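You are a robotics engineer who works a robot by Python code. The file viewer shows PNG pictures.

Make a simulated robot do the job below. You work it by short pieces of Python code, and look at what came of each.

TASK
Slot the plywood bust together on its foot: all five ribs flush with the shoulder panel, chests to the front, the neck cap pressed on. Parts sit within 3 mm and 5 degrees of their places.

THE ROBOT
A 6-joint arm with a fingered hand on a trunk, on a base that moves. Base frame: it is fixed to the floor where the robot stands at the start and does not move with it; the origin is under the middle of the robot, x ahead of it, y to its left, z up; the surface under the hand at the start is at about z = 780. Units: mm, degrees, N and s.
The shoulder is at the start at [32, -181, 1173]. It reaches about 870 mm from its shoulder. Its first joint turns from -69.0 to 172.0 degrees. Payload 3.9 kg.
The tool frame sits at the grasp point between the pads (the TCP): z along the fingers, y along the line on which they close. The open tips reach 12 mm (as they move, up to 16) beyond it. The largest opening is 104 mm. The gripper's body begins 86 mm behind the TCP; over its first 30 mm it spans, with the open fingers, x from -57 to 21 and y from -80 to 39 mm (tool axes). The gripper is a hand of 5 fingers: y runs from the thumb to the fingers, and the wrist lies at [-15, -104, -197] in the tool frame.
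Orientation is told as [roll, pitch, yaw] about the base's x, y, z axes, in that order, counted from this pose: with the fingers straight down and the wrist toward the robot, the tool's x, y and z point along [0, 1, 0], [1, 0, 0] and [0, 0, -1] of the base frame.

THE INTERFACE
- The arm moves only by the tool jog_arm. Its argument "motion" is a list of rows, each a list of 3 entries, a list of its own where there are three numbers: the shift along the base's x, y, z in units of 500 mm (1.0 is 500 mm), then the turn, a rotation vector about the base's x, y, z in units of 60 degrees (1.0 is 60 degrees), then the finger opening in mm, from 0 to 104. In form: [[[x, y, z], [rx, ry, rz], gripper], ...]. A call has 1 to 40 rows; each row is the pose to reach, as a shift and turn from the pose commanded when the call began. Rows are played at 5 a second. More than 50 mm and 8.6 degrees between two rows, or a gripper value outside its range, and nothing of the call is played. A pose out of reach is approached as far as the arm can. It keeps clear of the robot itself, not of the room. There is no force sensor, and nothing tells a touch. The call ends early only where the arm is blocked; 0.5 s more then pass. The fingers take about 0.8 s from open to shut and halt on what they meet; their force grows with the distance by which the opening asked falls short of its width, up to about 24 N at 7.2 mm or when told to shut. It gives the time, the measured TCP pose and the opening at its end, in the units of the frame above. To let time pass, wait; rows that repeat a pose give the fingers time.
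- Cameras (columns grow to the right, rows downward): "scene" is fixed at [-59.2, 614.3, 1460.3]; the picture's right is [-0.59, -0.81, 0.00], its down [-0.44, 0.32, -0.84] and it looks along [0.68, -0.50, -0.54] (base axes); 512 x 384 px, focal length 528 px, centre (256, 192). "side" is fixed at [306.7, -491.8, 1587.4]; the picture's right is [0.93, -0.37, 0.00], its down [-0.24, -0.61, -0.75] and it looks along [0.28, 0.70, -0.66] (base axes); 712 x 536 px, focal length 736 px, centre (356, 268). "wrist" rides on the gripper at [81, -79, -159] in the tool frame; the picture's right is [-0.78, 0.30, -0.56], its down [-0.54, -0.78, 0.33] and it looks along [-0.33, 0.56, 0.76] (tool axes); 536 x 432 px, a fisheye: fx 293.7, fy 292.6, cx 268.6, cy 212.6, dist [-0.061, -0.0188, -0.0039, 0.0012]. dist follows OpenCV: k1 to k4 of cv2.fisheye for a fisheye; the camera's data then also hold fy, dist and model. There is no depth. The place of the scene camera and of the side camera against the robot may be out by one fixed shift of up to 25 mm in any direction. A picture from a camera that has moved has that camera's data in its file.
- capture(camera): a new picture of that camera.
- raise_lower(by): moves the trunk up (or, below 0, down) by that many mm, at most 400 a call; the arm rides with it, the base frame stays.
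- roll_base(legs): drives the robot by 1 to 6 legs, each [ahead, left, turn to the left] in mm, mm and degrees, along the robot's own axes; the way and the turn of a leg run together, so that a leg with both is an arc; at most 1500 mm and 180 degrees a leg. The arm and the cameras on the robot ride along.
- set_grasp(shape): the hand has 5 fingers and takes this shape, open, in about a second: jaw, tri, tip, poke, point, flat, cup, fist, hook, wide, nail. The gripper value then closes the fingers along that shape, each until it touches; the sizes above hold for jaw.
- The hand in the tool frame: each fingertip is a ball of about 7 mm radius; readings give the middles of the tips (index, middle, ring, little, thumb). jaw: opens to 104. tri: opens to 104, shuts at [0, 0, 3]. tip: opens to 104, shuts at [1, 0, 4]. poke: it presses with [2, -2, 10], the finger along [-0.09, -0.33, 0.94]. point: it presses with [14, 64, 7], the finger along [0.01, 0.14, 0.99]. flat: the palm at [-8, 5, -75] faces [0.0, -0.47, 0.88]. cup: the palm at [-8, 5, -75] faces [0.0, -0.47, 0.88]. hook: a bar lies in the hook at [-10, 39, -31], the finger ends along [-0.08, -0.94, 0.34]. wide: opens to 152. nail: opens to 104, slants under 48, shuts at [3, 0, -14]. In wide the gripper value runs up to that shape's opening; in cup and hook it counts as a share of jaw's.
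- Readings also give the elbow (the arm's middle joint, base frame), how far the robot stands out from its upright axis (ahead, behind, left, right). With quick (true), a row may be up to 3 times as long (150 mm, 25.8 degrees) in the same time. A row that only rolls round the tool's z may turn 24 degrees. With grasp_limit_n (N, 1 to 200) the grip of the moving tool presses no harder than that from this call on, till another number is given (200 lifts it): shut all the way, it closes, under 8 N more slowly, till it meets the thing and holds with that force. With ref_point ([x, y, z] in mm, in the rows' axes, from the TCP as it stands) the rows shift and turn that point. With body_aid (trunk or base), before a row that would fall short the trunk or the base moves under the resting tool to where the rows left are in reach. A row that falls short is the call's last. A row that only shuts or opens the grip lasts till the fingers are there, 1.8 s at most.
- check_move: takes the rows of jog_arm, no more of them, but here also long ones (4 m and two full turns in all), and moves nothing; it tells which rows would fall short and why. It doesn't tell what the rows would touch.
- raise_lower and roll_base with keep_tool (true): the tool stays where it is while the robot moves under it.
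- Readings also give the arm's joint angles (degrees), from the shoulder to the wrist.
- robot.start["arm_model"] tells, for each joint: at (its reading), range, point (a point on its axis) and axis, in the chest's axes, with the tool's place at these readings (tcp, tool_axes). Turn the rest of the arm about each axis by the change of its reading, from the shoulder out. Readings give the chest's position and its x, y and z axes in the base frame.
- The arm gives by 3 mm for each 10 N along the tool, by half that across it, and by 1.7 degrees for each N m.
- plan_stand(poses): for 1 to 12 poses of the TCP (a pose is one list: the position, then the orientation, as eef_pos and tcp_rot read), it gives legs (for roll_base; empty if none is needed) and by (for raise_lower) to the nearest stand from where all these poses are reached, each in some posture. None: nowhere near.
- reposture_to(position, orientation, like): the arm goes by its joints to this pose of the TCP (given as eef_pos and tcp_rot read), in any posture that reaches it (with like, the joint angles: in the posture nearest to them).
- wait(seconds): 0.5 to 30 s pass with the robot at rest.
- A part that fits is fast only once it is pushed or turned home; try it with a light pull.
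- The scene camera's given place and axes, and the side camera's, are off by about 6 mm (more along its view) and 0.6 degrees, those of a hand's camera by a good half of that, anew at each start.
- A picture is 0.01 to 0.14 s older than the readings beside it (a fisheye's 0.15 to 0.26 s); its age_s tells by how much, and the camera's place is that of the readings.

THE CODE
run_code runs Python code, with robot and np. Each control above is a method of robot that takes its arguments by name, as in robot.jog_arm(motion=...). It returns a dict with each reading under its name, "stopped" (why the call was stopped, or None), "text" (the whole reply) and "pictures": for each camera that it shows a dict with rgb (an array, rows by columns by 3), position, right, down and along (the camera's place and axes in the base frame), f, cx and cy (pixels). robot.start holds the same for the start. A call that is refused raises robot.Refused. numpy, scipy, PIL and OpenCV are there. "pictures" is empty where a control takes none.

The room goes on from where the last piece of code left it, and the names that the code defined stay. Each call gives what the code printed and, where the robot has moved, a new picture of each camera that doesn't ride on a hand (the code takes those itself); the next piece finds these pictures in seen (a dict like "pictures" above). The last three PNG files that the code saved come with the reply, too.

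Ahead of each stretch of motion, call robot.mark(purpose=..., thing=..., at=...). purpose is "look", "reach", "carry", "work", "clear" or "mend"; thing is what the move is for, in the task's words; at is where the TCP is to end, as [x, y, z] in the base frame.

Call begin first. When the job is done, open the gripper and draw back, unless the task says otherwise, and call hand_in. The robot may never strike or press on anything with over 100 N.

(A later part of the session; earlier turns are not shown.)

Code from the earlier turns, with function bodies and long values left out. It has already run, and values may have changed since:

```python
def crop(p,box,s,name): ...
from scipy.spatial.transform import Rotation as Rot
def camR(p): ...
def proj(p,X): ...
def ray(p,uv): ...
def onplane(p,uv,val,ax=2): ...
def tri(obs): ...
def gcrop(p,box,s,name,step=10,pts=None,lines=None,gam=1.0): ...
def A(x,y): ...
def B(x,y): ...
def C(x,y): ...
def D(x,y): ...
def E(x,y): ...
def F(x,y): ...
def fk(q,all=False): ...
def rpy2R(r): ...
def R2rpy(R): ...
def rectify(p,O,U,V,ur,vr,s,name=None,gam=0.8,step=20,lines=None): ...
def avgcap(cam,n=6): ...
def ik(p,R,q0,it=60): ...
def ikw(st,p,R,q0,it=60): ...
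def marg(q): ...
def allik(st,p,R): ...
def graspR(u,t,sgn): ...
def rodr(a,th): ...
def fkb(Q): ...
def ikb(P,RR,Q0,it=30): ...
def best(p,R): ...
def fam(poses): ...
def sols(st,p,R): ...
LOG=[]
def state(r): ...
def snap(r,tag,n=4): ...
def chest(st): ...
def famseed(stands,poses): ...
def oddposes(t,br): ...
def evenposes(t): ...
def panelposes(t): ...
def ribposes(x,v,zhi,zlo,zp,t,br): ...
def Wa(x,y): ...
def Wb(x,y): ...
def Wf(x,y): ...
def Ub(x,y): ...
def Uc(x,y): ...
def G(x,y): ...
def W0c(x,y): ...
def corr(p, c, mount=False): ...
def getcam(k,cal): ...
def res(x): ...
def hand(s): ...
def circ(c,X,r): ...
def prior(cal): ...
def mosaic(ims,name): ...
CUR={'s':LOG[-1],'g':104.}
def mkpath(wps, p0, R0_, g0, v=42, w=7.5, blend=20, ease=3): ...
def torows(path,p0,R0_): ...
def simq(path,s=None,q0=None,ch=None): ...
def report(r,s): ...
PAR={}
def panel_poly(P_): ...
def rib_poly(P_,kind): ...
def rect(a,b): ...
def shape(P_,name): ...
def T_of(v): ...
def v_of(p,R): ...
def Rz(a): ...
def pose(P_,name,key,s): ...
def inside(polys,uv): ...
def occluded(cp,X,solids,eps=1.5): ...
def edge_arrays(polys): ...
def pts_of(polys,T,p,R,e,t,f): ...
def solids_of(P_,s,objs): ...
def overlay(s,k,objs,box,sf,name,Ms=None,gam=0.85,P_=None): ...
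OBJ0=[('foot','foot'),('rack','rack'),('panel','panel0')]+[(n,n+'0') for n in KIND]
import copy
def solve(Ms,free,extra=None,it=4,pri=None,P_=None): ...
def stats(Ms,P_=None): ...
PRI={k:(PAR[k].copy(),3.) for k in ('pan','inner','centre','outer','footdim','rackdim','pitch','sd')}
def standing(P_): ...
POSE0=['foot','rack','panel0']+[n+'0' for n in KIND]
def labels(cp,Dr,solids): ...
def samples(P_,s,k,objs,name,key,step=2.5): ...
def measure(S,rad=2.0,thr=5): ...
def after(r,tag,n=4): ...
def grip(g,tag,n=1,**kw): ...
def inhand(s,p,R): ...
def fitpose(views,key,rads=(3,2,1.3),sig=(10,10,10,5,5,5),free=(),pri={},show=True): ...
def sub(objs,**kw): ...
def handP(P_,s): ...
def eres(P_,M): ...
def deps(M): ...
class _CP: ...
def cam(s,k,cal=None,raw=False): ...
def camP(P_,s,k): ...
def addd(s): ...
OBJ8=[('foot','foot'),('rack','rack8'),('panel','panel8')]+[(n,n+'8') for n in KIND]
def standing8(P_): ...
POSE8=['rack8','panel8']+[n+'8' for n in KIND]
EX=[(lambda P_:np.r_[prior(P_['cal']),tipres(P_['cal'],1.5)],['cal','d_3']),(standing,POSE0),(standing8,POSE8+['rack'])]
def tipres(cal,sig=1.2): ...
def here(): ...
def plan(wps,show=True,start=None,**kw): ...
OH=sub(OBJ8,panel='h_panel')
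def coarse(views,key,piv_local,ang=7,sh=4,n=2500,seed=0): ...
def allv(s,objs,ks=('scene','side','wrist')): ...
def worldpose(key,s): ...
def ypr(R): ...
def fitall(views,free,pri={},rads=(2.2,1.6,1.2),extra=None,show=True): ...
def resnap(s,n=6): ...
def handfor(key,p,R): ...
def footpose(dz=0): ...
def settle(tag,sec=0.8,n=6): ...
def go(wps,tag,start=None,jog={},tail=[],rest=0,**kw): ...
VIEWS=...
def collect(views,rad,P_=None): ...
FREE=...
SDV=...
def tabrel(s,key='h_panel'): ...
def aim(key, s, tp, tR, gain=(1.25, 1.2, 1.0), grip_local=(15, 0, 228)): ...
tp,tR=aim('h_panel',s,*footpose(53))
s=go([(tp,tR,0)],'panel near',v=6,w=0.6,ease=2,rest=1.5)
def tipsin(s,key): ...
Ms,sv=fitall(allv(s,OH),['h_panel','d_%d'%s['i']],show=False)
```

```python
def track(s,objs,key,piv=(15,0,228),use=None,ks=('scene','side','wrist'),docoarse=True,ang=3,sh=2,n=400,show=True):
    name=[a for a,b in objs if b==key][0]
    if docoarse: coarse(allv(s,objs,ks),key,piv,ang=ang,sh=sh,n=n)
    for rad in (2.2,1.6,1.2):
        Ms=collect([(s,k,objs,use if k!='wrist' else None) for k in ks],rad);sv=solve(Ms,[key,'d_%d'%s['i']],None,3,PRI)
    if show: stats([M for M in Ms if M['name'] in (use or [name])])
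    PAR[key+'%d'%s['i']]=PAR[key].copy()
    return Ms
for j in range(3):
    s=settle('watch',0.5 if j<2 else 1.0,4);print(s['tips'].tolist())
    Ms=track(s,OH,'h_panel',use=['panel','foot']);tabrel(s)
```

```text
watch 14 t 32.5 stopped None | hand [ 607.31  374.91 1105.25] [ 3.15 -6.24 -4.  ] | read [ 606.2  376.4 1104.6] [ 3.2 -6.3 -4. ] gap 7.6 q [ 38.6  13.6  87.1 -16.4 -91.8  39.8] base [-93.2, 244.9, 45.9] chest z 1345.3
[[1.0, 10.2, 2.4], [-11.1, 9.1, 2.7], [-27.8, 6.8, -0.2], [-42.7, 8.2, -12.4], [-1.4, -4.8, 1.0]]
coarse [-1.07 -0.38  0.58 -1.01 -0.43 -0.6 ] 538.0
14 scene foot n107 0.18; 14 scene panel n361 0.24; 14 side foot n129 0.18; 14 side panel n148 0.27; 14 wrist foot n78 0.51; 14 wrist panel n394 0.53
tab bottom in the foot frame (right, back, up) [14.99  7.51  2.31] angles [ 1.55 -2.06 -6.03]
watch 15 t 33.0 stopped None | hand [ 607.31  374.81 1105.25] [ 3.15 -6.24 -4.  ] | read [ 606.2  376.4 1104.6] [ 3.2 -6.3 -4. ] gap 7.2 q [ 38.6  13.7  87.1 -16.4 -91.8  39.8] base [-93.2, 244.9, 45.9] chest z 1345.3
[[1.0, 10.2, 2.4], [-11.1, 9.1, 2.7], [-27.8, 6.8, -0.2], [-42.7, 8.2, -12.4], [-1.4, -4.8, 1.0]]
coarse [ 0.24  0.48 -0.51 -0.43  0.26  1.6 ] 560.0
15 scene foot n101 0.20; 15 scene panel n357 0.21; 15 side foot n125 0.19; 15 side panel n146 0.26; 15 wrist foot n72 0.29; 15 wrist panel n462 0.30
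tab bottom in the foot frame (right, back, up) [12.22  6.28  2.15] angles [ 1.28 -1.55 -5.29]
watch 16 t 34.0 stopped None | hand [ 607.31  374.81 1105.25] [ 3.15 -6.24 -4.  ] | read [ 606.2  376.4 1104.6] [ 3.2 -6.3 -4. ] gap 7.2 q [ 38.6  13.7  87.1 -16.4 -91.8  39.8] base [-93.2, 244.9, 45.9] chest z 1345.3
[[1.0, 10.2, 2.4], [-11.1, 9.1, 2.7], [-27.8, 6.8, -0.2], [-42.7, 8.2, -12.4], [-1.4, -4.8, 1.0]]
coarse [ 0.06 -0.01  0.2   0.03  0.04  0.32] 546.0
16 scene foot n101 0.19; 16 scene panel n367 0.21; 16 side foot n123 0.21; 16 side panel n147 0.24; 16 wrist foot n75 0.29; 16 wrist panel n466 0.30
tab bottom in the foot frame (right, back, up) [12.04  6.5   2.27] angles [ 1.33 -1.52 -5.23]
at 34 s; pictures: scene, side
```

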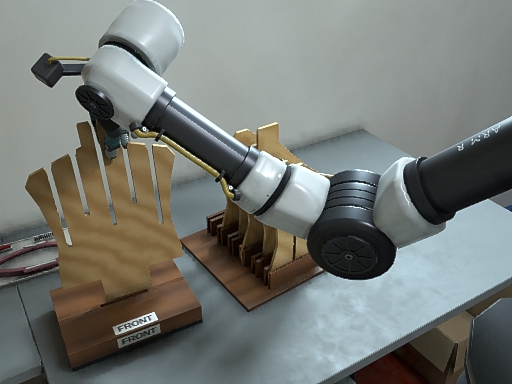

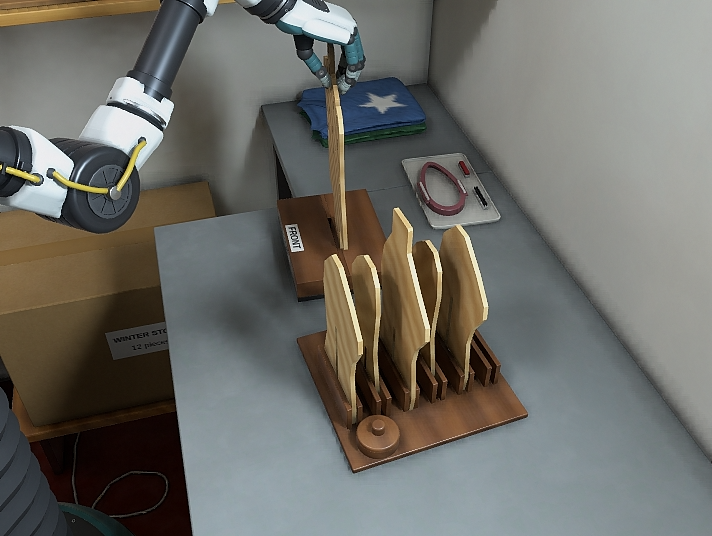

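```python
s=CUR['s'];tp,tR=aim('h_panel',s,*footpose(53.5),gain=(1.2,1.0,1.0))
print(tp,R2rpy(tR))
s=go([(tp,tR,0)],'panel near2',v=3,w=1.0,ease=2,rest=1.5);print(s['tips'].tolist())
Ms=track(s,OH,'h_panel',use=['panel','foot']);tabrel(s)
```

```text
[ 608.24  379.41 1104.88] [ 4.85 -4.92  1.03]
rows 7 ik ok True margin [104.  37.  56. 149.  24. 132.] max step 1.0 end [ 38.  16.  88.  -9. -90.  37.]
panel near2 17 t 37.5 stopped None | hand [ 609.27  379.42 1105.69] [ 4.83 -5.2   1.31] | read [ 608.1  380.6 1106.3] [ 4.9 -5.2  1.1] gap 7.5 q [ 38.1  16.   88.8  -9.3 -91.1  37. ] base [-93.2, 244.9, 45.9] chest z 1345.3
[[0.9, 10.6, 3.0], [-12.0, 8.7, 1.6], [-27.8, 6.3, 1.4], [-42.7, 8.2, -12.4], [-1.4, -4.8, 1.0]]
coarse [ 0.31 -2.08  1.38  0.32 -0.29 -0.18] 556.0
17 scene foot n82 0.22; 17 scene panel n342 0.24; 17 side foot n101 0.22; 17 side panel n143 0.23; 17 wrist foot n43 0.83; 17 wrist panel n396 0.39
tab bottom in the foot frame (right, back, up) [7.36 0.74 3.05] angles [-0.03 -1.54 -1.04]
at 37 s; pictures: scene, side
```

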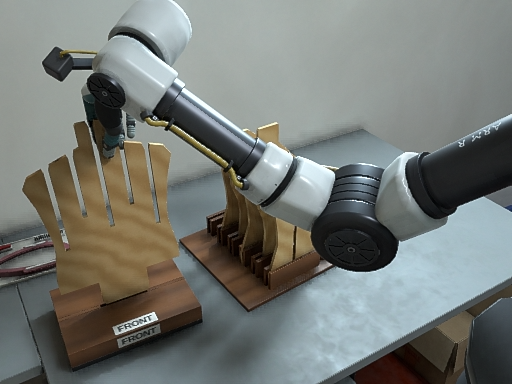

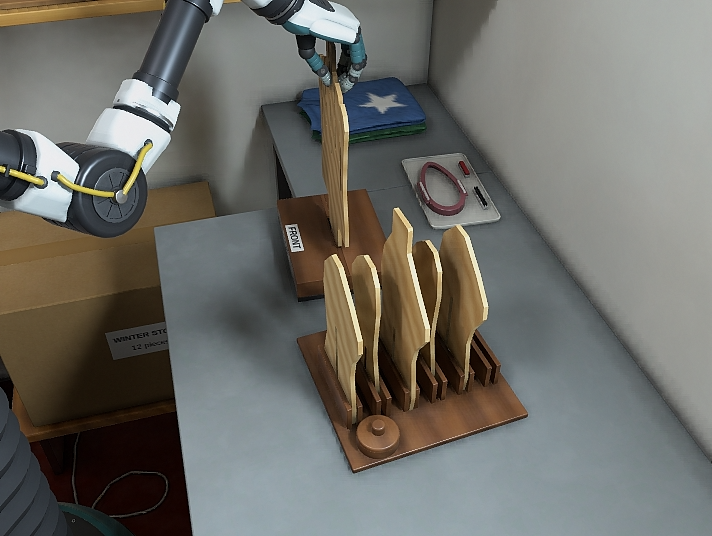

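```python
def shiftfor(key,s,ref_local,target,dyaw=0):
    # turn the hand about the vertical through the part's reference point, and shift so that this point gets to 'target'
    p,R=worldpose(key,s);hp,hR=handP(PAR,s);b=p+R@np.array(ref_local,float);dR=Rz(dyaw)
    return np.array(target)+dR@(hp-b),dR@hR
fp,fR=footpose()
tp,tR=shiftfor('h_panel',s,[0,0,-50],fp+[0,0,2.8],1.0)
s=go([(tp,tR,0)],'panel near3',v=2,w=0.4,ease=2,rest=1.5);print(s['tips'].tolist())
Ms=track(s,OH,'h_panel',use=['panel','foot']);tabrel(s)
overlay(s,'side',OH,(315,195,360,260),16,'a.png',Ms)
overlay(s,'scene',OH,(85,255,165,317),13,'b.png',Ms)
overlay(s,'wrist',OH,(60,120,400,420),3.3,'c.png',Ms)
```

```text
rows 5 ik ok True margin [104.  39.  56. 155.  25. 135.] max step 0.0 end [ 39.  16.  87.  -9. -89.  36.]
panel near3 18 t 40.5 stopped None | hand [ 608.87  386.84 1106.21] [ 5.13 -5.19  2.23] | read [ 608.6  387.3 1105.7] [ 5.2 -5.3  2.3] gap 7.5 q [ 38.7  15.3  88.1  -9.2 -90.3  36.4] base [-93.2, 244.9, 45.9] chest z 1345.3
[[0.9, 10.6, 3.0], [-12.0, 8.7, 1.6], [-27.2, 7.7, 0.1], [-42.7, 8.2, -12.4], [-1.4, -4.8, 1.0]]
coarse [ 0.26 -0.14 -0.04  0.62 -0.24  0.41] 559.0
18 scene foot n78 0.24; 18 scene panel n330 0.21; 18 side foot n114 0.24; 18 side panel n154 0.19; 18 wrist foot n56 0.26; 18 wrist panel n437 0.29
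tab bottom in the foot frame (right, back, up) [-1.51 -1.24  3.15] angles [-0.17 -1.27  0.09]
at 41 s; pictures: scene, side, a.png, b.png, c.png
```

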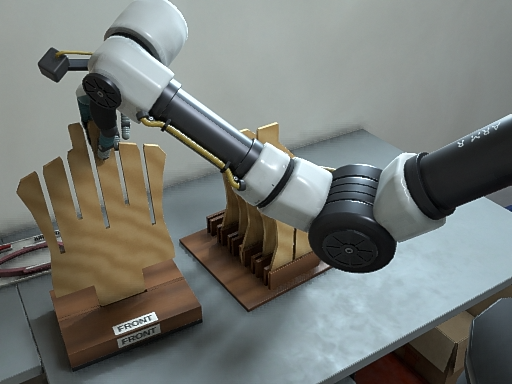

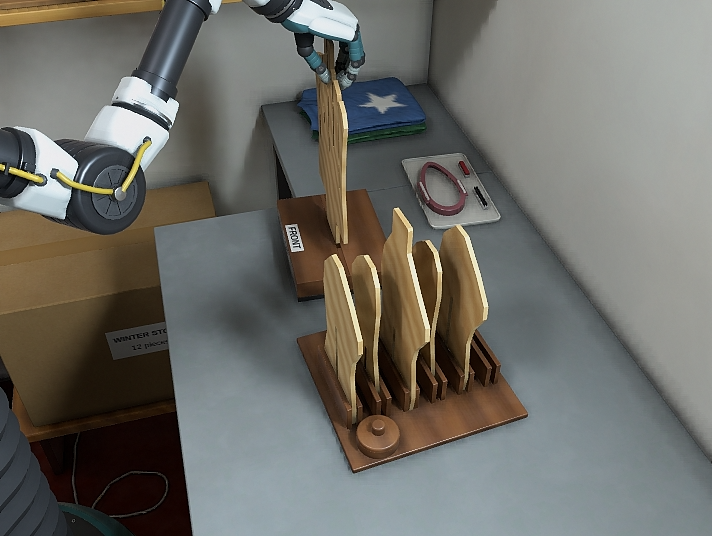

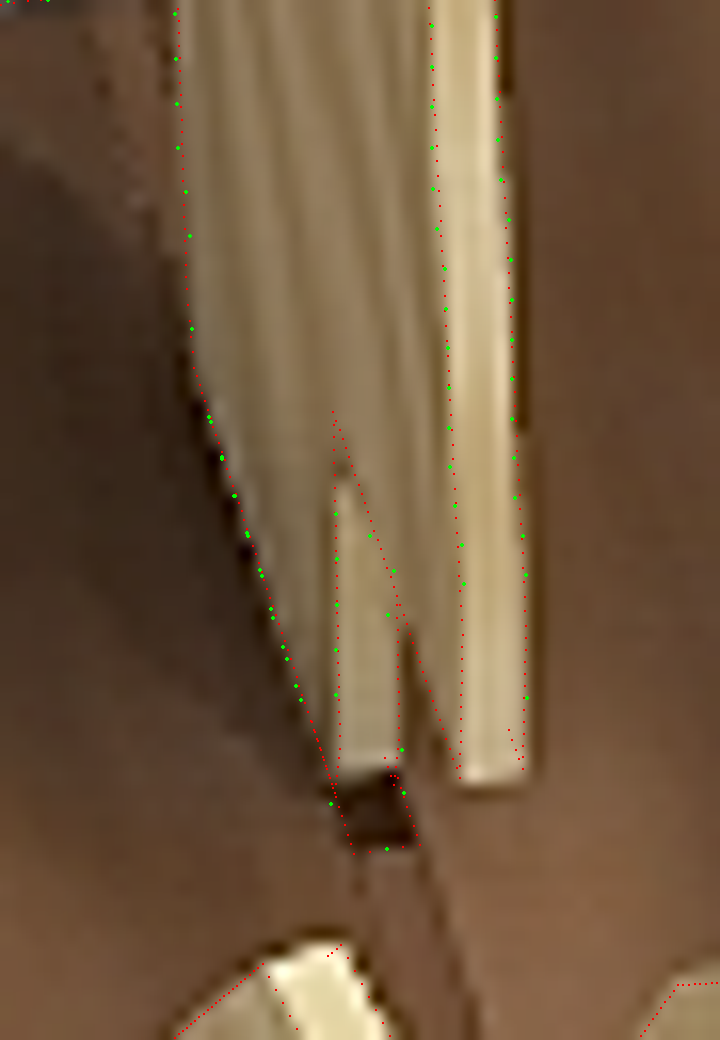

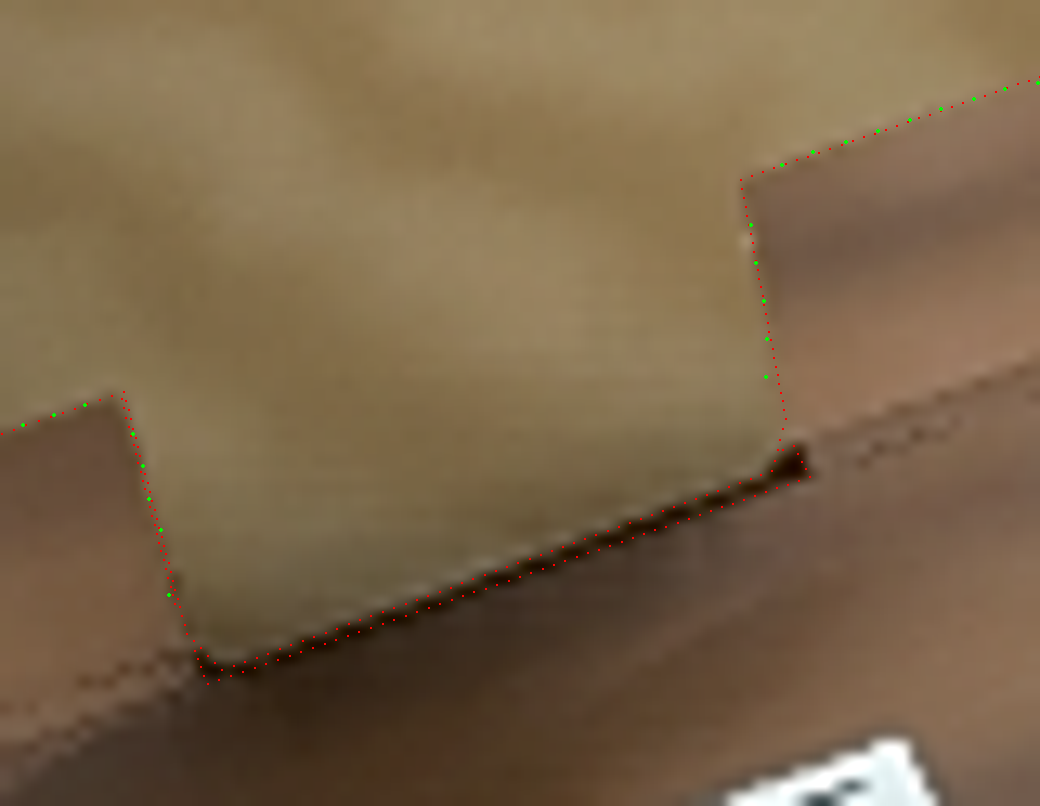

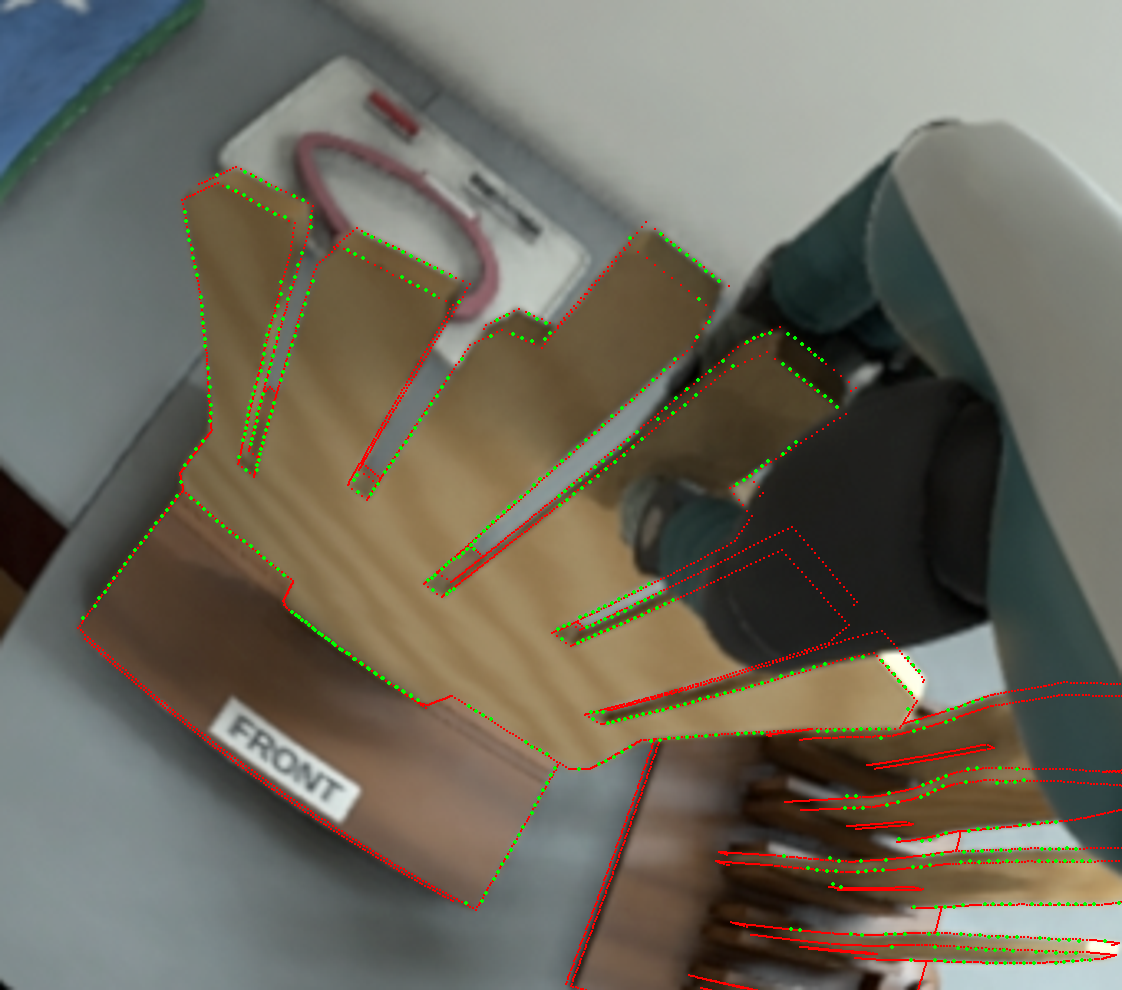

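```python
tp,tR=shiftfor('h_panel',s,[0,0,-50],fp+[0,0,2.0],0)
s=go([(tp,tR,0)],'panel near4',v=1,w=0.4,ease=1,rest=1.2);print(s['tips'].tolist())
Ms=track(s,OH,'h_panel',use=['panel','foot'],ang=1.5,sh=1,n=100);tabrel(s)
keep=copy.deepcopy(PAR)
for ks in (['scene','side'],['wrist'],['side','wrist']):
    track(s,OH,'h_panel',use=['panel','foot'],ks=ks,docoarse=False,show=False);print(ks,end=' ');tabrel(s);PAR.update(copy.deepcopy(keep))
overlay(s,'side',OH,(315,195,360,260),16,'a.png',Ms)
```

```text
rows 3 ik ok True margin [105.  39.  57. 155.  26. 135.] max step 0.0 end [ 39.  16.  87.  -8. -89.  37.]
panel near4 19 t 42.7 stopped None | hand [ 609.65  385.5  1105.26] [ 5.17 -5.12  2.21] | read [ 608.3  386.5 1105.4] [ 5.2 -5.4  2.2] gap 6.7 q [ 38.6  15.7  88.1  -8.9 -90.3  36.4] base [-93.2, 244.9, 45.9] chest z 1345.3
[[8.1, 10.3, 3.7], [-10.5, 9.7, 3.3], [-28.4, 10.2, 2.1], [-42.7, 8.2, -12.4], [0.0, -3.6, 0.5]]
coarse [ 1.86  0.49 -2.08  0.88  0.43  0.95] 390.0
19 scene foot n78 0.22; 19 scene panel n271 0.48; 19 side foot n101 0.23; 19 side panel n140 0.50; 19 wrist foot n30 0.27; 19 wrist panel n265 0.68
tab bottom in the foot frame (right, back, up) [ 0.81 -7.96  1.17] angles [-2.04 -1.69  3.42]
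['scene', 'side'] tab bottom in the foot frame (right, back, up) [  0.1  -11.92   1.43] angles [-2.81 -1.41  4.9 ]
['wrist'] tab bottom in the foot frame (right, back, up) [  2.   -11.95   2.49] angles [-2.73 -1.8   4.95]
['side', 'wrist'] tab bottom in the foot frame (right, back, up) [  1.85 -11.44   1.8 ] angles [-2.75 -1.73  4.58]
at 43 s; pictures: scene, side, a.png
```

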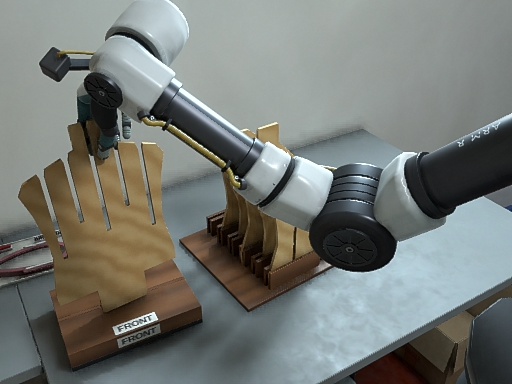

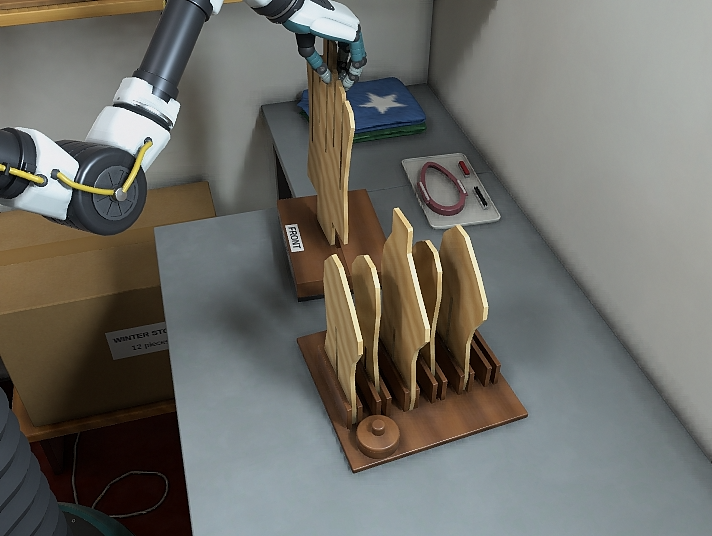

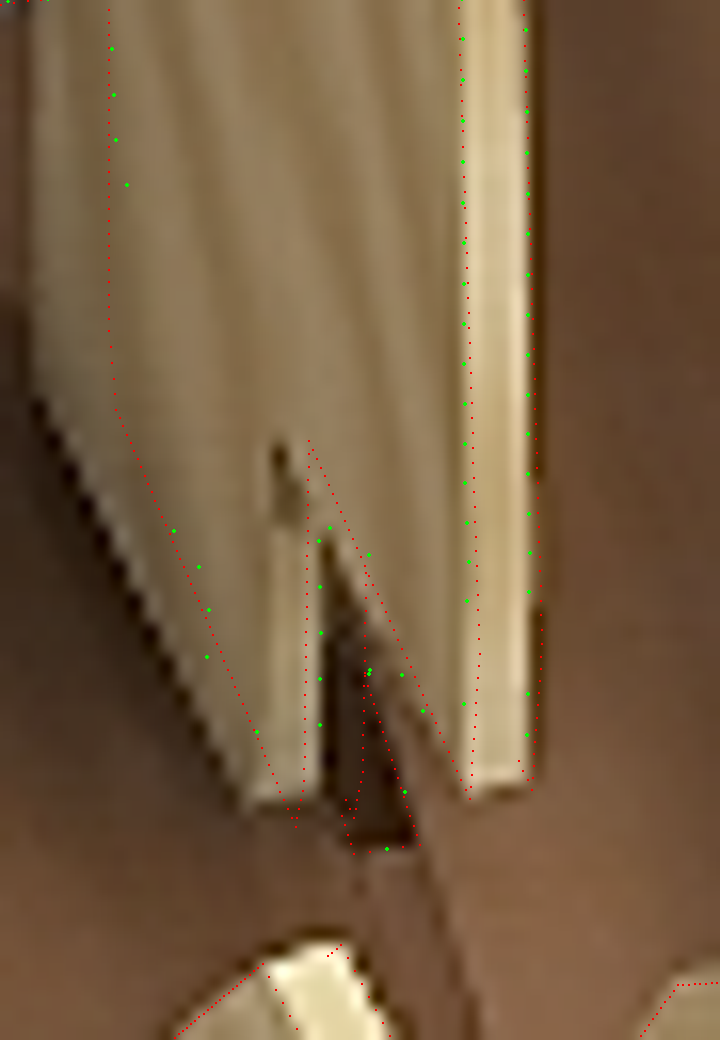

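```python
r=robot.jog_arm(motion=[[[0,0,1.5/500],[0,0,0],0]],grasp_limit_n=10)
for j in range(4):
    s=settle('watch',0.7,4);print(s['tips'].tolist())
    Ms=track(s,OH,'h_panel',use=['panel','foot'],ang=6 if j==0 else 3,sh=3,n=1200 if j==0 else 400);tabrel(s)
print(tipsin(s,'h_panel'))
```

```text
watch 20 t 44.1 stopped None | hand [ 610.33  385.27 1107.18] [ 5.2  -5.28  2.25] | read [ 609.9  385.9 1107. ] [ 5.2 -5.4  2.2] gap 8.3 q [ 38.7  15.7  88.1  -8.8 -90.4  36.4] base [-93.2, 244.9, 45.9] chest z 1345.3
[[6.9, 11.4, 2.2], [-11.0, 11.2, 3.1], [-28.0, 7.3, 1.3], [-42.7, 8.2, -12.4], [0.0, -5.8, 1.9]]
coarse [-1.65 -1.01 -1.66 -0.11 -1.49  0.67] 520.0
20 scene foot n92 0.20; 20 scene panel n274 0.20; 20 side foot n104 0.25; 20 side panel n180 0.19; 20 wrist foot n40 0.63; 20 wrist panel n209 0.95
tab bottom in the foot frame (right, back, up) [7.86 2.   3.15] angles [ 0.31 -3.06  4.16]
watch 21 t 44.8 stopped None | hand [ 610.4   385.28 1107.17] [ 5.2  -5.27  2.25] | read [ 609.9  385.8 1107. ] [ 5.2 -5.4  2.2] gap 8.3 q [ 38.7  15.7  88.1  -8.8 -90.4  36.4] base [-93.2, 244.9, 45.9] chest z 1345.3
[[6.9, 11.4, 2.2], [-11.0, 11.2, 3.1], [-28.0, 7.3, 1.3], [-42.7, 8.2, -12.4], [-0.2, -6.4, 1.5]]
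coarse [ 0.22 -0.94  1.26 -0.65  0.26  0.49] 559.0
21 scene foot n94 0.20; 21 scene panel n294 0.19; 21 side foot n107 0.23; 21 side panel n167 0.20; 21 wrist foot n57 0.16; 21 wrist panel n391 0.39
tab bottom in the foot frame (right, back, up) [10.78  2.27  3.07] angles [ 0.34 -3.69  3.16]
watch 22 t 45.5 stopped None | hand [ 610.32  385.27 1107.18] [ 5.2  -5.27  2.25] | read [ 609.9  385.8 1107. ] [ 5.2 -5.4  2.2] gap 7.5 q [ 38.7  15.7  88.1  -8.8 -90.4  36.4] base [-93.2, 244.9, 45.9] chest z 1345.3
[[6.5, 10.3, 3.4], [-11.0, 11.2, 3.1], [-28.0, 7.3, 1.3], [-42.7, 8.2, -12.4], [-0.2, -6.4, 1.5]]
coarse [ 0.65  0.36 -0.67  0.34 -0.31  0.16] 552.0
22 scene foot n92 0.22; 22 scene panel n295 0.21; 22 side foot n104 0.23; 22 side panel n177 0.19; 22 wrist foot n48 0.19; 22 wrist panel n403 0.34
tab bottom in the foot frame (right, back, up) [8.78 0.71 2.91] angles [ 0.04 -3.31  3.92]
watch 23 t 46.2 stopped None | hand [ 610.33  385.29 1107.17] [ 5.2  -5.27  2.25] | read [ 609.9  385.9 1107. ] [ 5.2 -5.4  2.2] gap 7.2 q [ 38.7  15.7  88.1  -8.8 -90.4  36.4] base [-93.2, 244.9, 45.9] chest z 1345.3
[[6.5, 10.3, 3.4], [-11.0, 9.7, 3.1], [-28.1, 7.2, 1.3], [-42.7, 8.2, -12.4], [0.5, -6.2, 1.4]]
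coarse [ 0.55 -0.22  0.63  0.35 -0.44  1.15] 548.0
23 scene foot n90 0.22; 23 scene panel n304 0.20; 23 side foot n104 0.26; 23 side panel n175 0.17; 23 wrist foot n48 0.24; 23 wrist panel n242 0.47
tab bottom in the foot frame (right, back, up) [10.04 -1.92  2.95] angles [-0.48 -3.61  2.74]
[[  7.3    8.07 231.26]
 [ 24.55   9.88 228.86]
 [ 41.9    9.63 227.79]
 [ 58.3   11.45 239.17]
 [ 15.54  -7.55 230.55]]
at 46 s; pictures: scene, side
```

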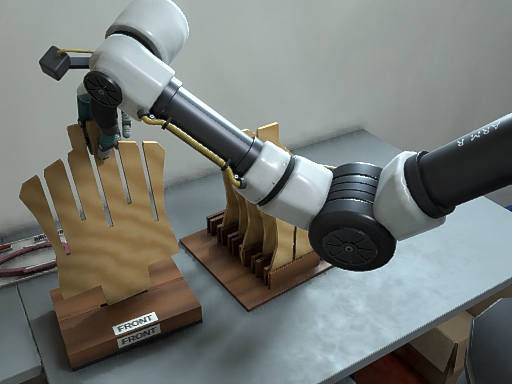

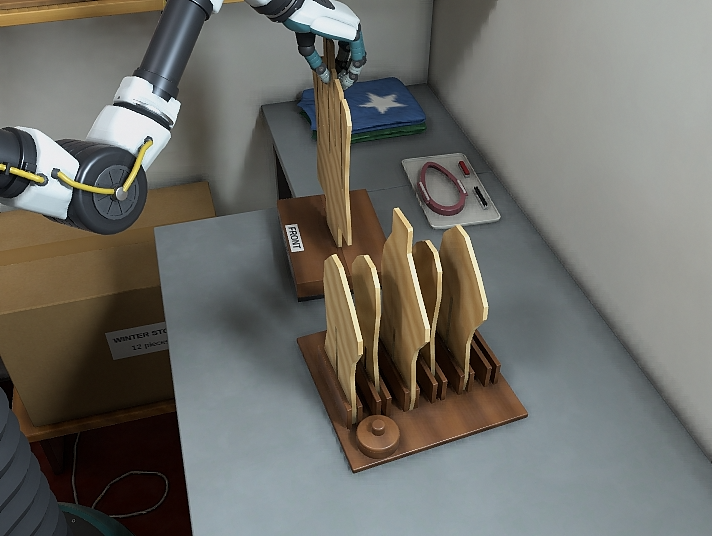

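```python
import io,contextlib
def quiet(f,*a,**k):
    with contextlib.redirect_stdout(io.StringIO()): return f(*a,**k)
def two(s,objs,key,rel,piv=(15,0,228),use=None):
    out=[]
    for ks in (['wrist'],['scene','side']):
        quiet(track,s,objs,key,piv,use,ks,True,2.5,1.5,250,False)
        if ks==['wrist']: PAR['dkeep']=PAR['d_%d'%s['i']].copy()
        print('   ',ks[0],end=' ');rel(s)
for j in range(5):
    s=quiet(settle,'watch',0.5,3);print(s['t'],s['gap'],s['tips'].tolist())
    two(s,OH,'h_panel',tabrel,use=['panel','foot'])
```

```text
46.7 7.4 [[6.5, 10.3, 3.4], [-11.0, 9.7, 3.1], [-27.5, 7.1, 0.7], [-42.7, 8.2, -12.4], [0.8, -5.2, 1.8]]
    wrist tab bottom in the foot frame (right, back, up) [10.91 -1.24  3.51] angles [-0.35 -3.78  2.3 ]
    scene tab bottom in the foot frame (right, back, up) [10.88 -1.87  2.98] angles [-0.44 -3.78  2.33]
47.2 7.3 [[6.5, 10.3, 3.4], [-11.0, 9.7, 3.1], [-28.2, 7.2, 1.2], [-42.7, 8.2, -12.4], [0.8, -5.2, 1.8]]
    wrist tab bottom in the foot frame (right, back, up) [11.03 -1.03  3.72] angles [-0.29 -3.78  2.5 ]
    scene tab bottom in the foot frame (right, back, up) [10.72 -1.5   2.98] angles [-0.39 -3.74  2.93]
47.7 7.3 [[6.5, 10.3, 3.4], [-11.0, 9.7, 3.1], [-28.2, 7.2, 1.2], [-42.7, 8.2, -12.4], [0.8, -5.2, 1.8]]
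    wrist tab bottom in the foot frame (right, back, up) [9.27 0.42 3.5 ] angles [ 0.01 -3.44  2.98]
    scene tab bottom in the foot frame (right, back, up) [ 8.71 -1.58  2.86] angles [-0.39 -3.31  2.98]
48.2 7.3 [[6.5, 10.3, 3.4], [-11.0, 9.7, 3.1], [-28.2, 7.2, 1.2], [-42.7, 8.2, -12.4], [0.8, -5.2, 1.8]]
    wrist tab bottom in the foot frame (right, back, up) [9.55 0.14 3.34] angles [-0.06 -3.49  2.97]
    scene tab bottom in the foot frame (right, back, up) [ 8.51 -1.52  2.78] angles [-0.38 -3.28  2.97]
48.8 7.3 [[6.5, 10.3, 3.4], [-11.0, 9.7, 3.1], [-27.8, 7.7, 0.6], [-42.7, 8.2, -12.4], [0.8, -5.2, 1.8]]
    wrist tab bottom in the foot frame (right, back, up) [8.95 0.22 3.44] angles [-0.04 -3.37  2.96]
    scene tab bottom in the foot frame (right, back, up) [ 9.11 -1.37  2.88] angles [-0.35 -3.42  2.98]
at 49 s; pictures: scene, side
```

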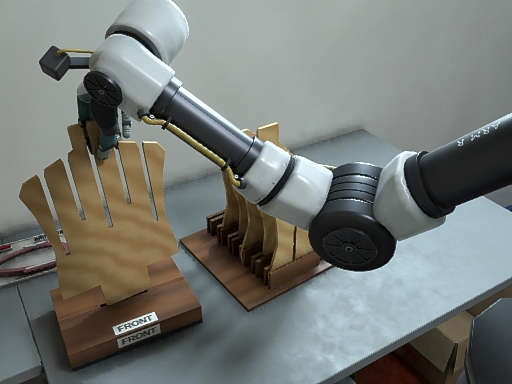

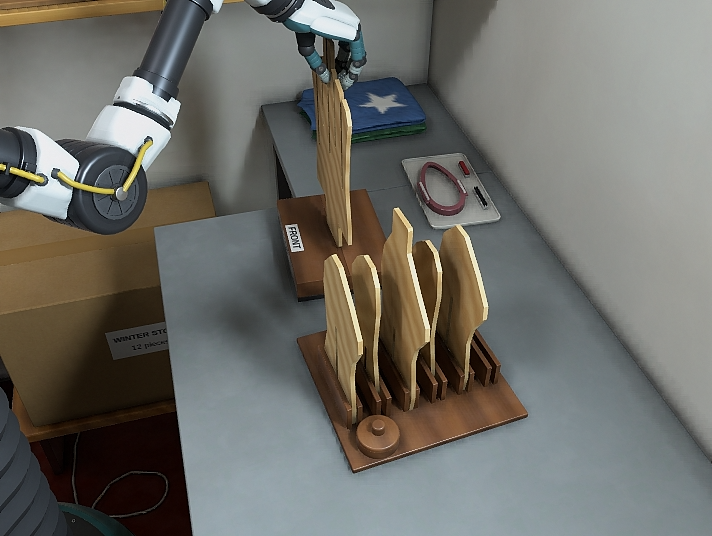

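```python
s=CUR['s'];quiet(track,s,OH,'h_panel',use=['panel','foot'],ks=['scene','side'],docoarse=False);tabrel(s)
tp,tR=shiftfor('h_panel',s,[0,0,-50],fp+fR@[1,0,3.3],-2.9)
s=go([(tp,tR,0)],'panel near5',v=2,w=0.6,ease=2,rest=1.5);print(s['gap'],s['tips'].tolist())
two(s,OH,'h_panel',tabrel,use=['panel','foot'])
Ms=track(s,OH,'h_panel',use=['panel','foot'],docoarse=False);tabrel(s)
overlay(s,'side',OH,(315,195,360,260),16,'a.png',Ms)
```

```text
tab bottom in the foot frame (right, back, up) [ 9.11 -1.37  2.88] angles [-0.35 -3.42  2.98]
rows 6 ik ok True margin [105.  37.  57. 152.  26. 133.] max step 1.0 end [ 41.  14.  84. -12. -89.  39.]
panel near5 29 t 51.8 stopped None | hand [ 611.96  393.61 1105.49] [ 4.98 -5.25 -0.55] | read [ 612.3  393.2 1107.3] [ 4.9 -5.2 -0.6] gap 7.6 q [ 40.4  13.8  85.1 -12.6 -90.   38.2] base [-93.2, 244.9, 45.9] chest z 1345.3
7.6 [[4.8, 11.5, 4.3], [-11.0, 9.7, 3.1], [-27.6, 7.8, 1.7], [-42.7, 8.2, -12.4], [1.0, -6.5, 1.2]]
    wrist tab bottom in the foot frame (right, back, up) [ 8.71 -2.67  3.68] angles [-0.94 -4.88  0.5 ]
    scene tab bottom in the foot frame (right, back, up) [ 8.63 -2.97  3.69] angles [-0.93 -4.84  0.51]
29 scene foot n89 0.23; 29 scene panel n334 0.22; 29 side foot n105 0.20; 29 side panel n173 0.26; 29 wrist foot n45 0.17; 29 wrist panel n371 0.29
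tab bottom in the foot frame (right, back, up) [ 8.64 -2.94  3.69] angles [-0.93 -4.85  0.51]
at 52 s; pictures: scene, side, a.png
```

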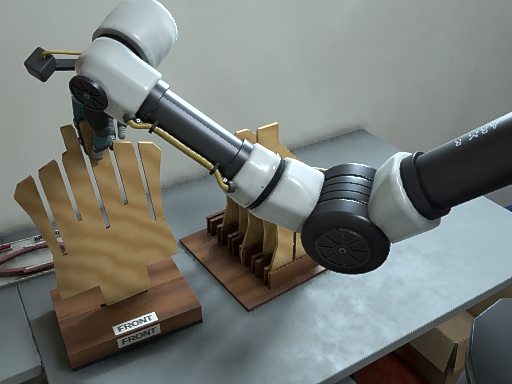

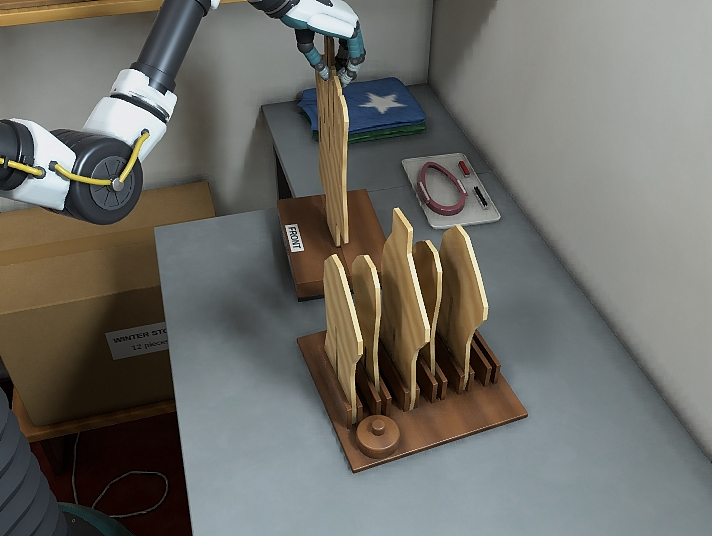

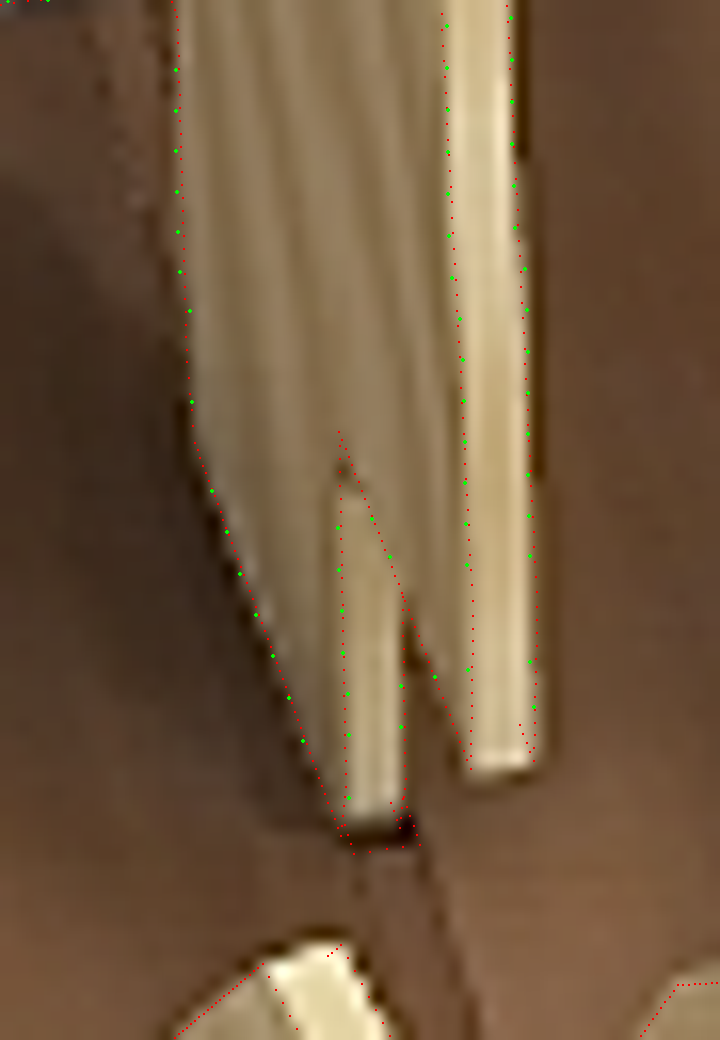

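```python
def tabrel(s,key='h_panel'):
    p,R=worldpose(key,s);fp,fR=footpose();b=p+R@[0,0,-50]
    cl=(p+R@[-37,0,-50]-fp)@fR;cr=(p+R@[37,0,-50]-fp)@fR
    print('tab',(b-fp)@fR,'angles',ypr(fR.T@R),'left corner',cl,'right corner',cr);return (b-fp)@fR
hp,hR=here()
s=go([(hp+[0,0,2.8],hR,0)],'panel free',v=1.5,ease=1,rest=1.5);print(s['gap'],s['tips'].tolist())
two(s,OH,'h_panel',tabrel,use=['panel','foot'])
for j in range(2):
    s=quiet(settle,'watch',0.6,3);print(s['t'],s['gap'],s['tips'].tolist())
    two(s,OH,'h_panel',tabrel,use=['panel','foot'])
```

```text
rows 2 ik ok True margin [107.  37.  60. 152.  25. 134.] max step 0.0 end [ 41.  14.  84. -12. -90.  38.]
panel free 30 t 54.1 stopped None | hand [ 612.55  393.58 1108.36] [ 4.94 -5.26 -0.5 ] | read [ 612.5  393.6 1108.6] [ 4.9 -5.2 -0.6] gap 6.0 q [ 40.6  13.7  85.2 -12.6 -90.3  38.1] base [-93.2, 244.9, 45.9] chest z 1345.3
6.0 [[5.4, 11.1, 4.0], [-11.0, 9.7, 3.1], [-28.1, 7.8, 0.4], [-42.7, 8.2, -12.4], [-0.1, -6.0, 1.7]]
    wrist tab [ 7.21 -1.75  4.76] angles [-0.76 -4.64  0.59] left corner [-29.66  -2.13   1.77] right corner [44.09 -1.37  7.75]
    scene tab [2.91 2.07 4.19] angles [ 0.11 -3.74  0.61] left corner [-34.     1.68   1.78] right corner [39.83  2.46  6.61]
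54.7 6.0 [[5.4, 11.1, 4.0], [-11.0, 9.7, 3.1], [-28.1, 7.8, 0.4], [-42.7, 8.2, -12.4], [-0.1, -6.0, 1.7]]
    wrist tab [3.37 1.1  4.64] angles [-0.14 -3.85  0.68] left corner [-33.55   0.66   2.16] right corner [40.28  1.54  7.12]
    scene tab [ 4.2  -0.3   4.33] angles [-0.37 -4.01  0.67] left corner [-32.7   -0.74   1.74] right corner [41.11  0.13  6.92]
55.3 6.7 [[5.4, 11.1, 4.0], [-11.0, 9.7, 3.1], [-28.1, 7.8, 0.4], [-42.7, 8.2, -12.4], [-0.1, -6.0, 1.7]]
    wrist tab [4.44 1.72 4.5 ] angles [-0.05 -4.06  0.65] left corner [-32.47   1.31   1.88] right corner [41.34  2.14  7.12]
    scene tab [ 6.15 -2.92  4.69] angles [-0.91 -4.42  0.39] left corner [-30.74  -3.18   1.84] right corner [43.04 -2.67  7.54]
at 55 s; pictures: scene, side
```

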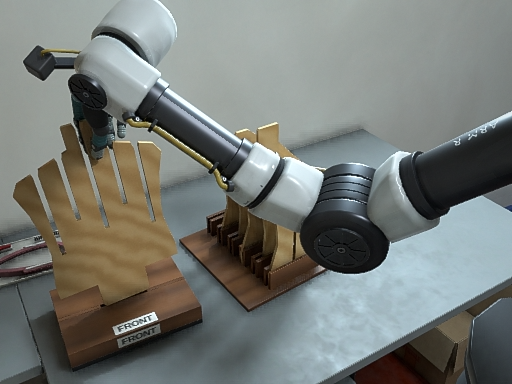

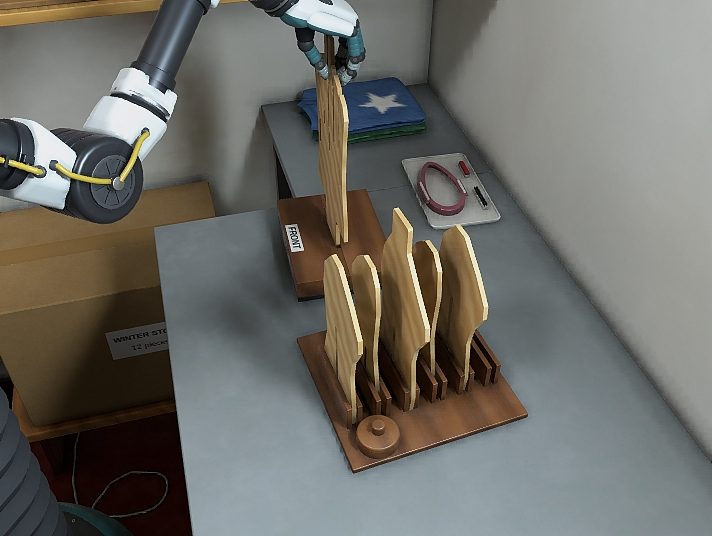

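```python
def nudge(d_foot,tag,dyaw=0,rest=0.5,v=1.5,ref=None,**kw):
    hp,hR=here();fp,fR=footpose();dR=Rz(dyaw);b=hp if ref is None else ref
    return go([(b+dR@(hp-b)+fR@np.array(d_foot,float),dR@hR,None)],tag,v=v,w=0.5,ease=1,rest=rest,**kw)
hp,hR=here();b=fp+fR@[-33,0,0];dR=Rz(-0.55);p1=b+dR@(hp-b)+fR@[-2.5,0.6,0]
s=go([(p1,dR@hR,0),(p1+[0,0,-3.0],None,0)],'panel tap1',v=0.9,w=0.3,ease=1,blend=0,rest=0.5);print(s['gap'],s['tips'].tolist())
two(s,OH,'h_panel',tabrel,use=['panel','foot'])
Ms=track(s,OH,'h_panel',use=['panel','foot'],docoarse=False);tabrel(s)
overlay(s,'side',OH,(315,195,360,260),16,'a.png',Ms)
overlay(s,'scene',OH,(85,255,165,317),13,'b.png',Ms)
```

```text
rows 7 ik ok True margin [107.  37.  60. 151.  26. 133.] max step 0.0 end [ 41.  14.  83. -13. -89.  39.]
panel tap1 33 t 57.2 stopped None | hand [ 612.73  395.7  1107.32] [ 5.03 -5.24 -0.9 ] | read [ 610.4  395.9 1108.6] [ 4.9 -5.3 -1. ] gap 6.8 q [ 40.9  13.3  84.4 -13.3 -90.   38.5] base [-93.2, 244.9, 45.9] chest z 1345.3
6.8 [[5.4, 11.1, 4.0], [-11.0, 9.7, 3.1], [-28.1, 7.8, 0.4], [-42.7, 8.2, -12.4], [1.1, -5.8, 1.8]]
    wrist tab [4.63 0.85 4.49] angles [-0.08 -4.5  -0.03] left corner [-32.25   0.87   1.58] right corner [41.52  0.83  7.4 ]
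    scene tab [4.58 0.97 3.43] angles [-0.09 -4.54 -0.25] left corner [-32.31   1.13   0.5 ] right corner [41.46  0.8   6.36]
33 scene foot n89 0.22; 33 scene panel n342 0.23; 33 side foot n108 0.19; 33 side panel n152 0.24; 33 wrist foot n38 0.23; 33 wrist panel n355 0.32
tab [4.54 0.91 3.58] angles [-0.09 -4.53 -0.16] left corner [-32.34   1.02   0.66] right corner [41.43  0.81  6.5 ]
at 57 s; pictures: scene, side, a.png, b.png
```

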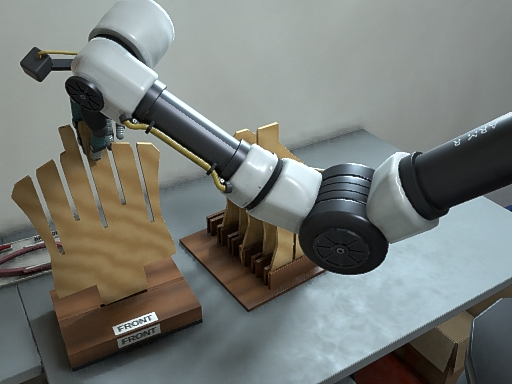

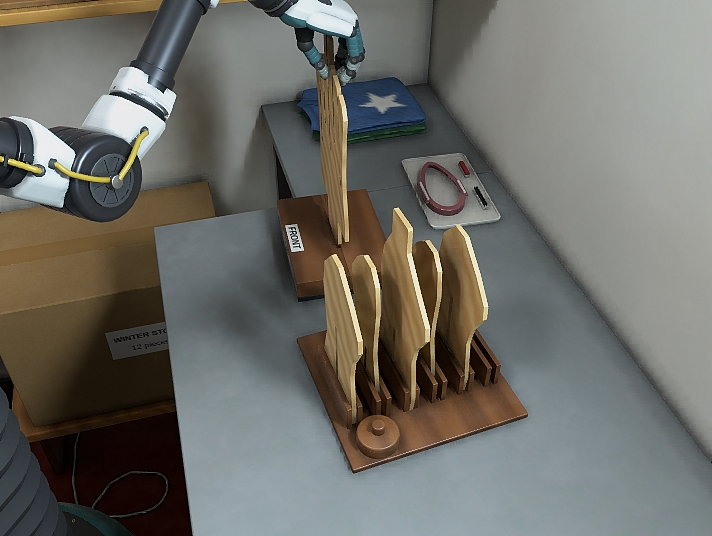

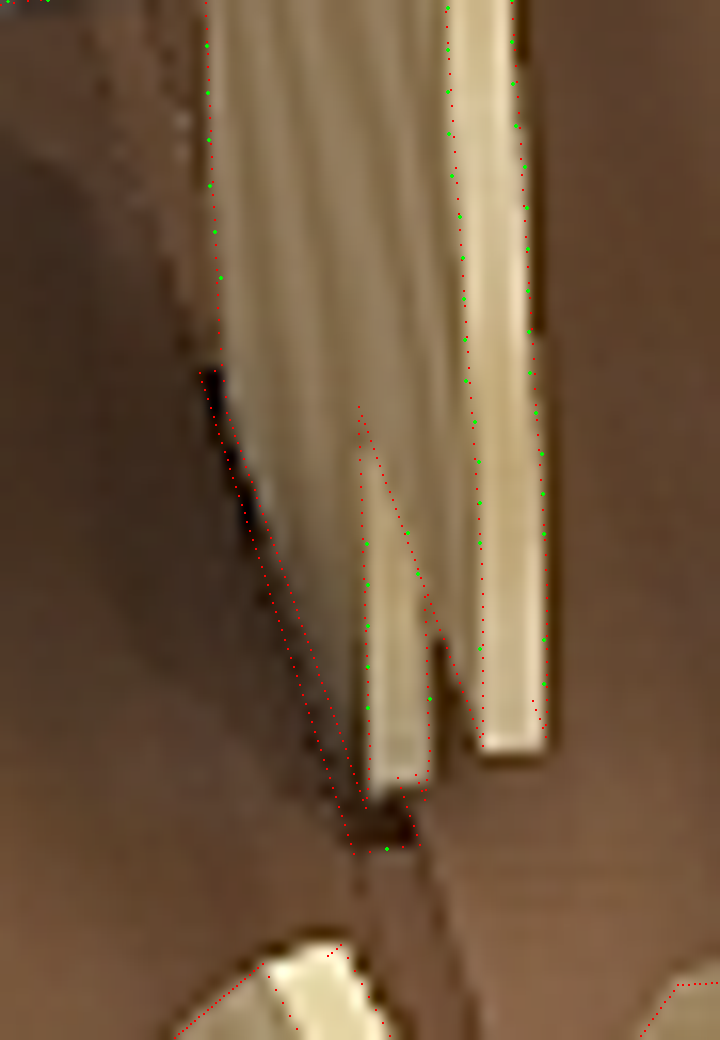

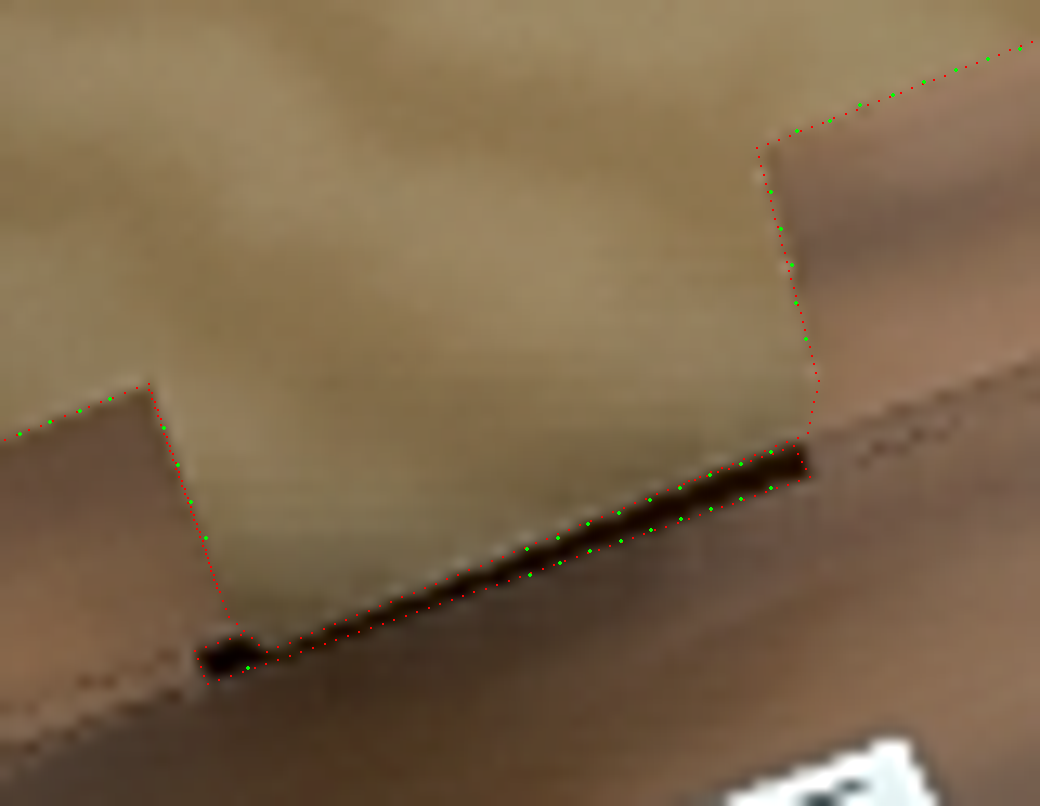

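```python
s=nudge([0,0,3.0],'panel free2',v=0.8);print(s['gap'],s['tips'].tolist())
two(s,OH,'h_panel',tabrel,use=['panel','foot'])
s=quiet(settle,'watch',0.5,3);print(s['t'],s['gap'],s['tips'].tolist())
two(s,OH,'h_panel',tabrel,use=['panel','foot'])
```

```text
rows 4 ik ok True margin [107.  37.  61. 151.  25. 133.] max step 0.0 end [ 41.  14.  83. -13. -90.  38.]
panel free2 34 t 58.9 stopped None | hand [ 613.03  395.83 1110.06] [ 4.95 -5.21 -0.97] | read [ 612.1  396.3 1109.5] [ 4.9 -5.2 -1. ] gap 6.5 q [ 41.1  13.3  84.4 -13.3 -90.3  38.4] base [-93.2, 244.9, 45.9] chest z 1345.3
6.5 [[5.4, 11.1, 4.0], [-11.0, 9.7, 3.1], [-28.1, 7.8, 0.4], [-42.7, 8.2, -12.4], [1.1, -5.8, 1.8]]
    wrist tab [ 5.25 -2.91  6.07] angles [-0.96 -4.72  0.01] left corner [-31.62  -2.91   3.02] right corner [42.12 -2.9   9.11]
    scene tab [ 5.9  -0.64  4.97] angles [-0.52 -4.84 -0.14] left corner [-30.97  -0.55   1.85] right corner [42.77 -0.73  8.09]
59.4 6.5 [[5.4, 11.1, 4.0], [-11.0, 9.7, 3.1], [-28.1, 7.8, 0.4], [-42.7, 8.2, -12.4], [1.1, -5.8, 1.8]]
    wrist tab [ 5.06 -3.55  6.47] angles [-1.01 -4.71 -0.02] left corner [-31.81  -3.54   3.43] right corner [41.93 -3.56  9.51]
    scene tab [ 6.15 -0.72  5.37] angles [-0.48 -4.94 -0.15] left corner [-30.71  -0.63   2.18] right corner [43.01 -0.81  8.56]
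at 59 s; pictures: scene, side
```

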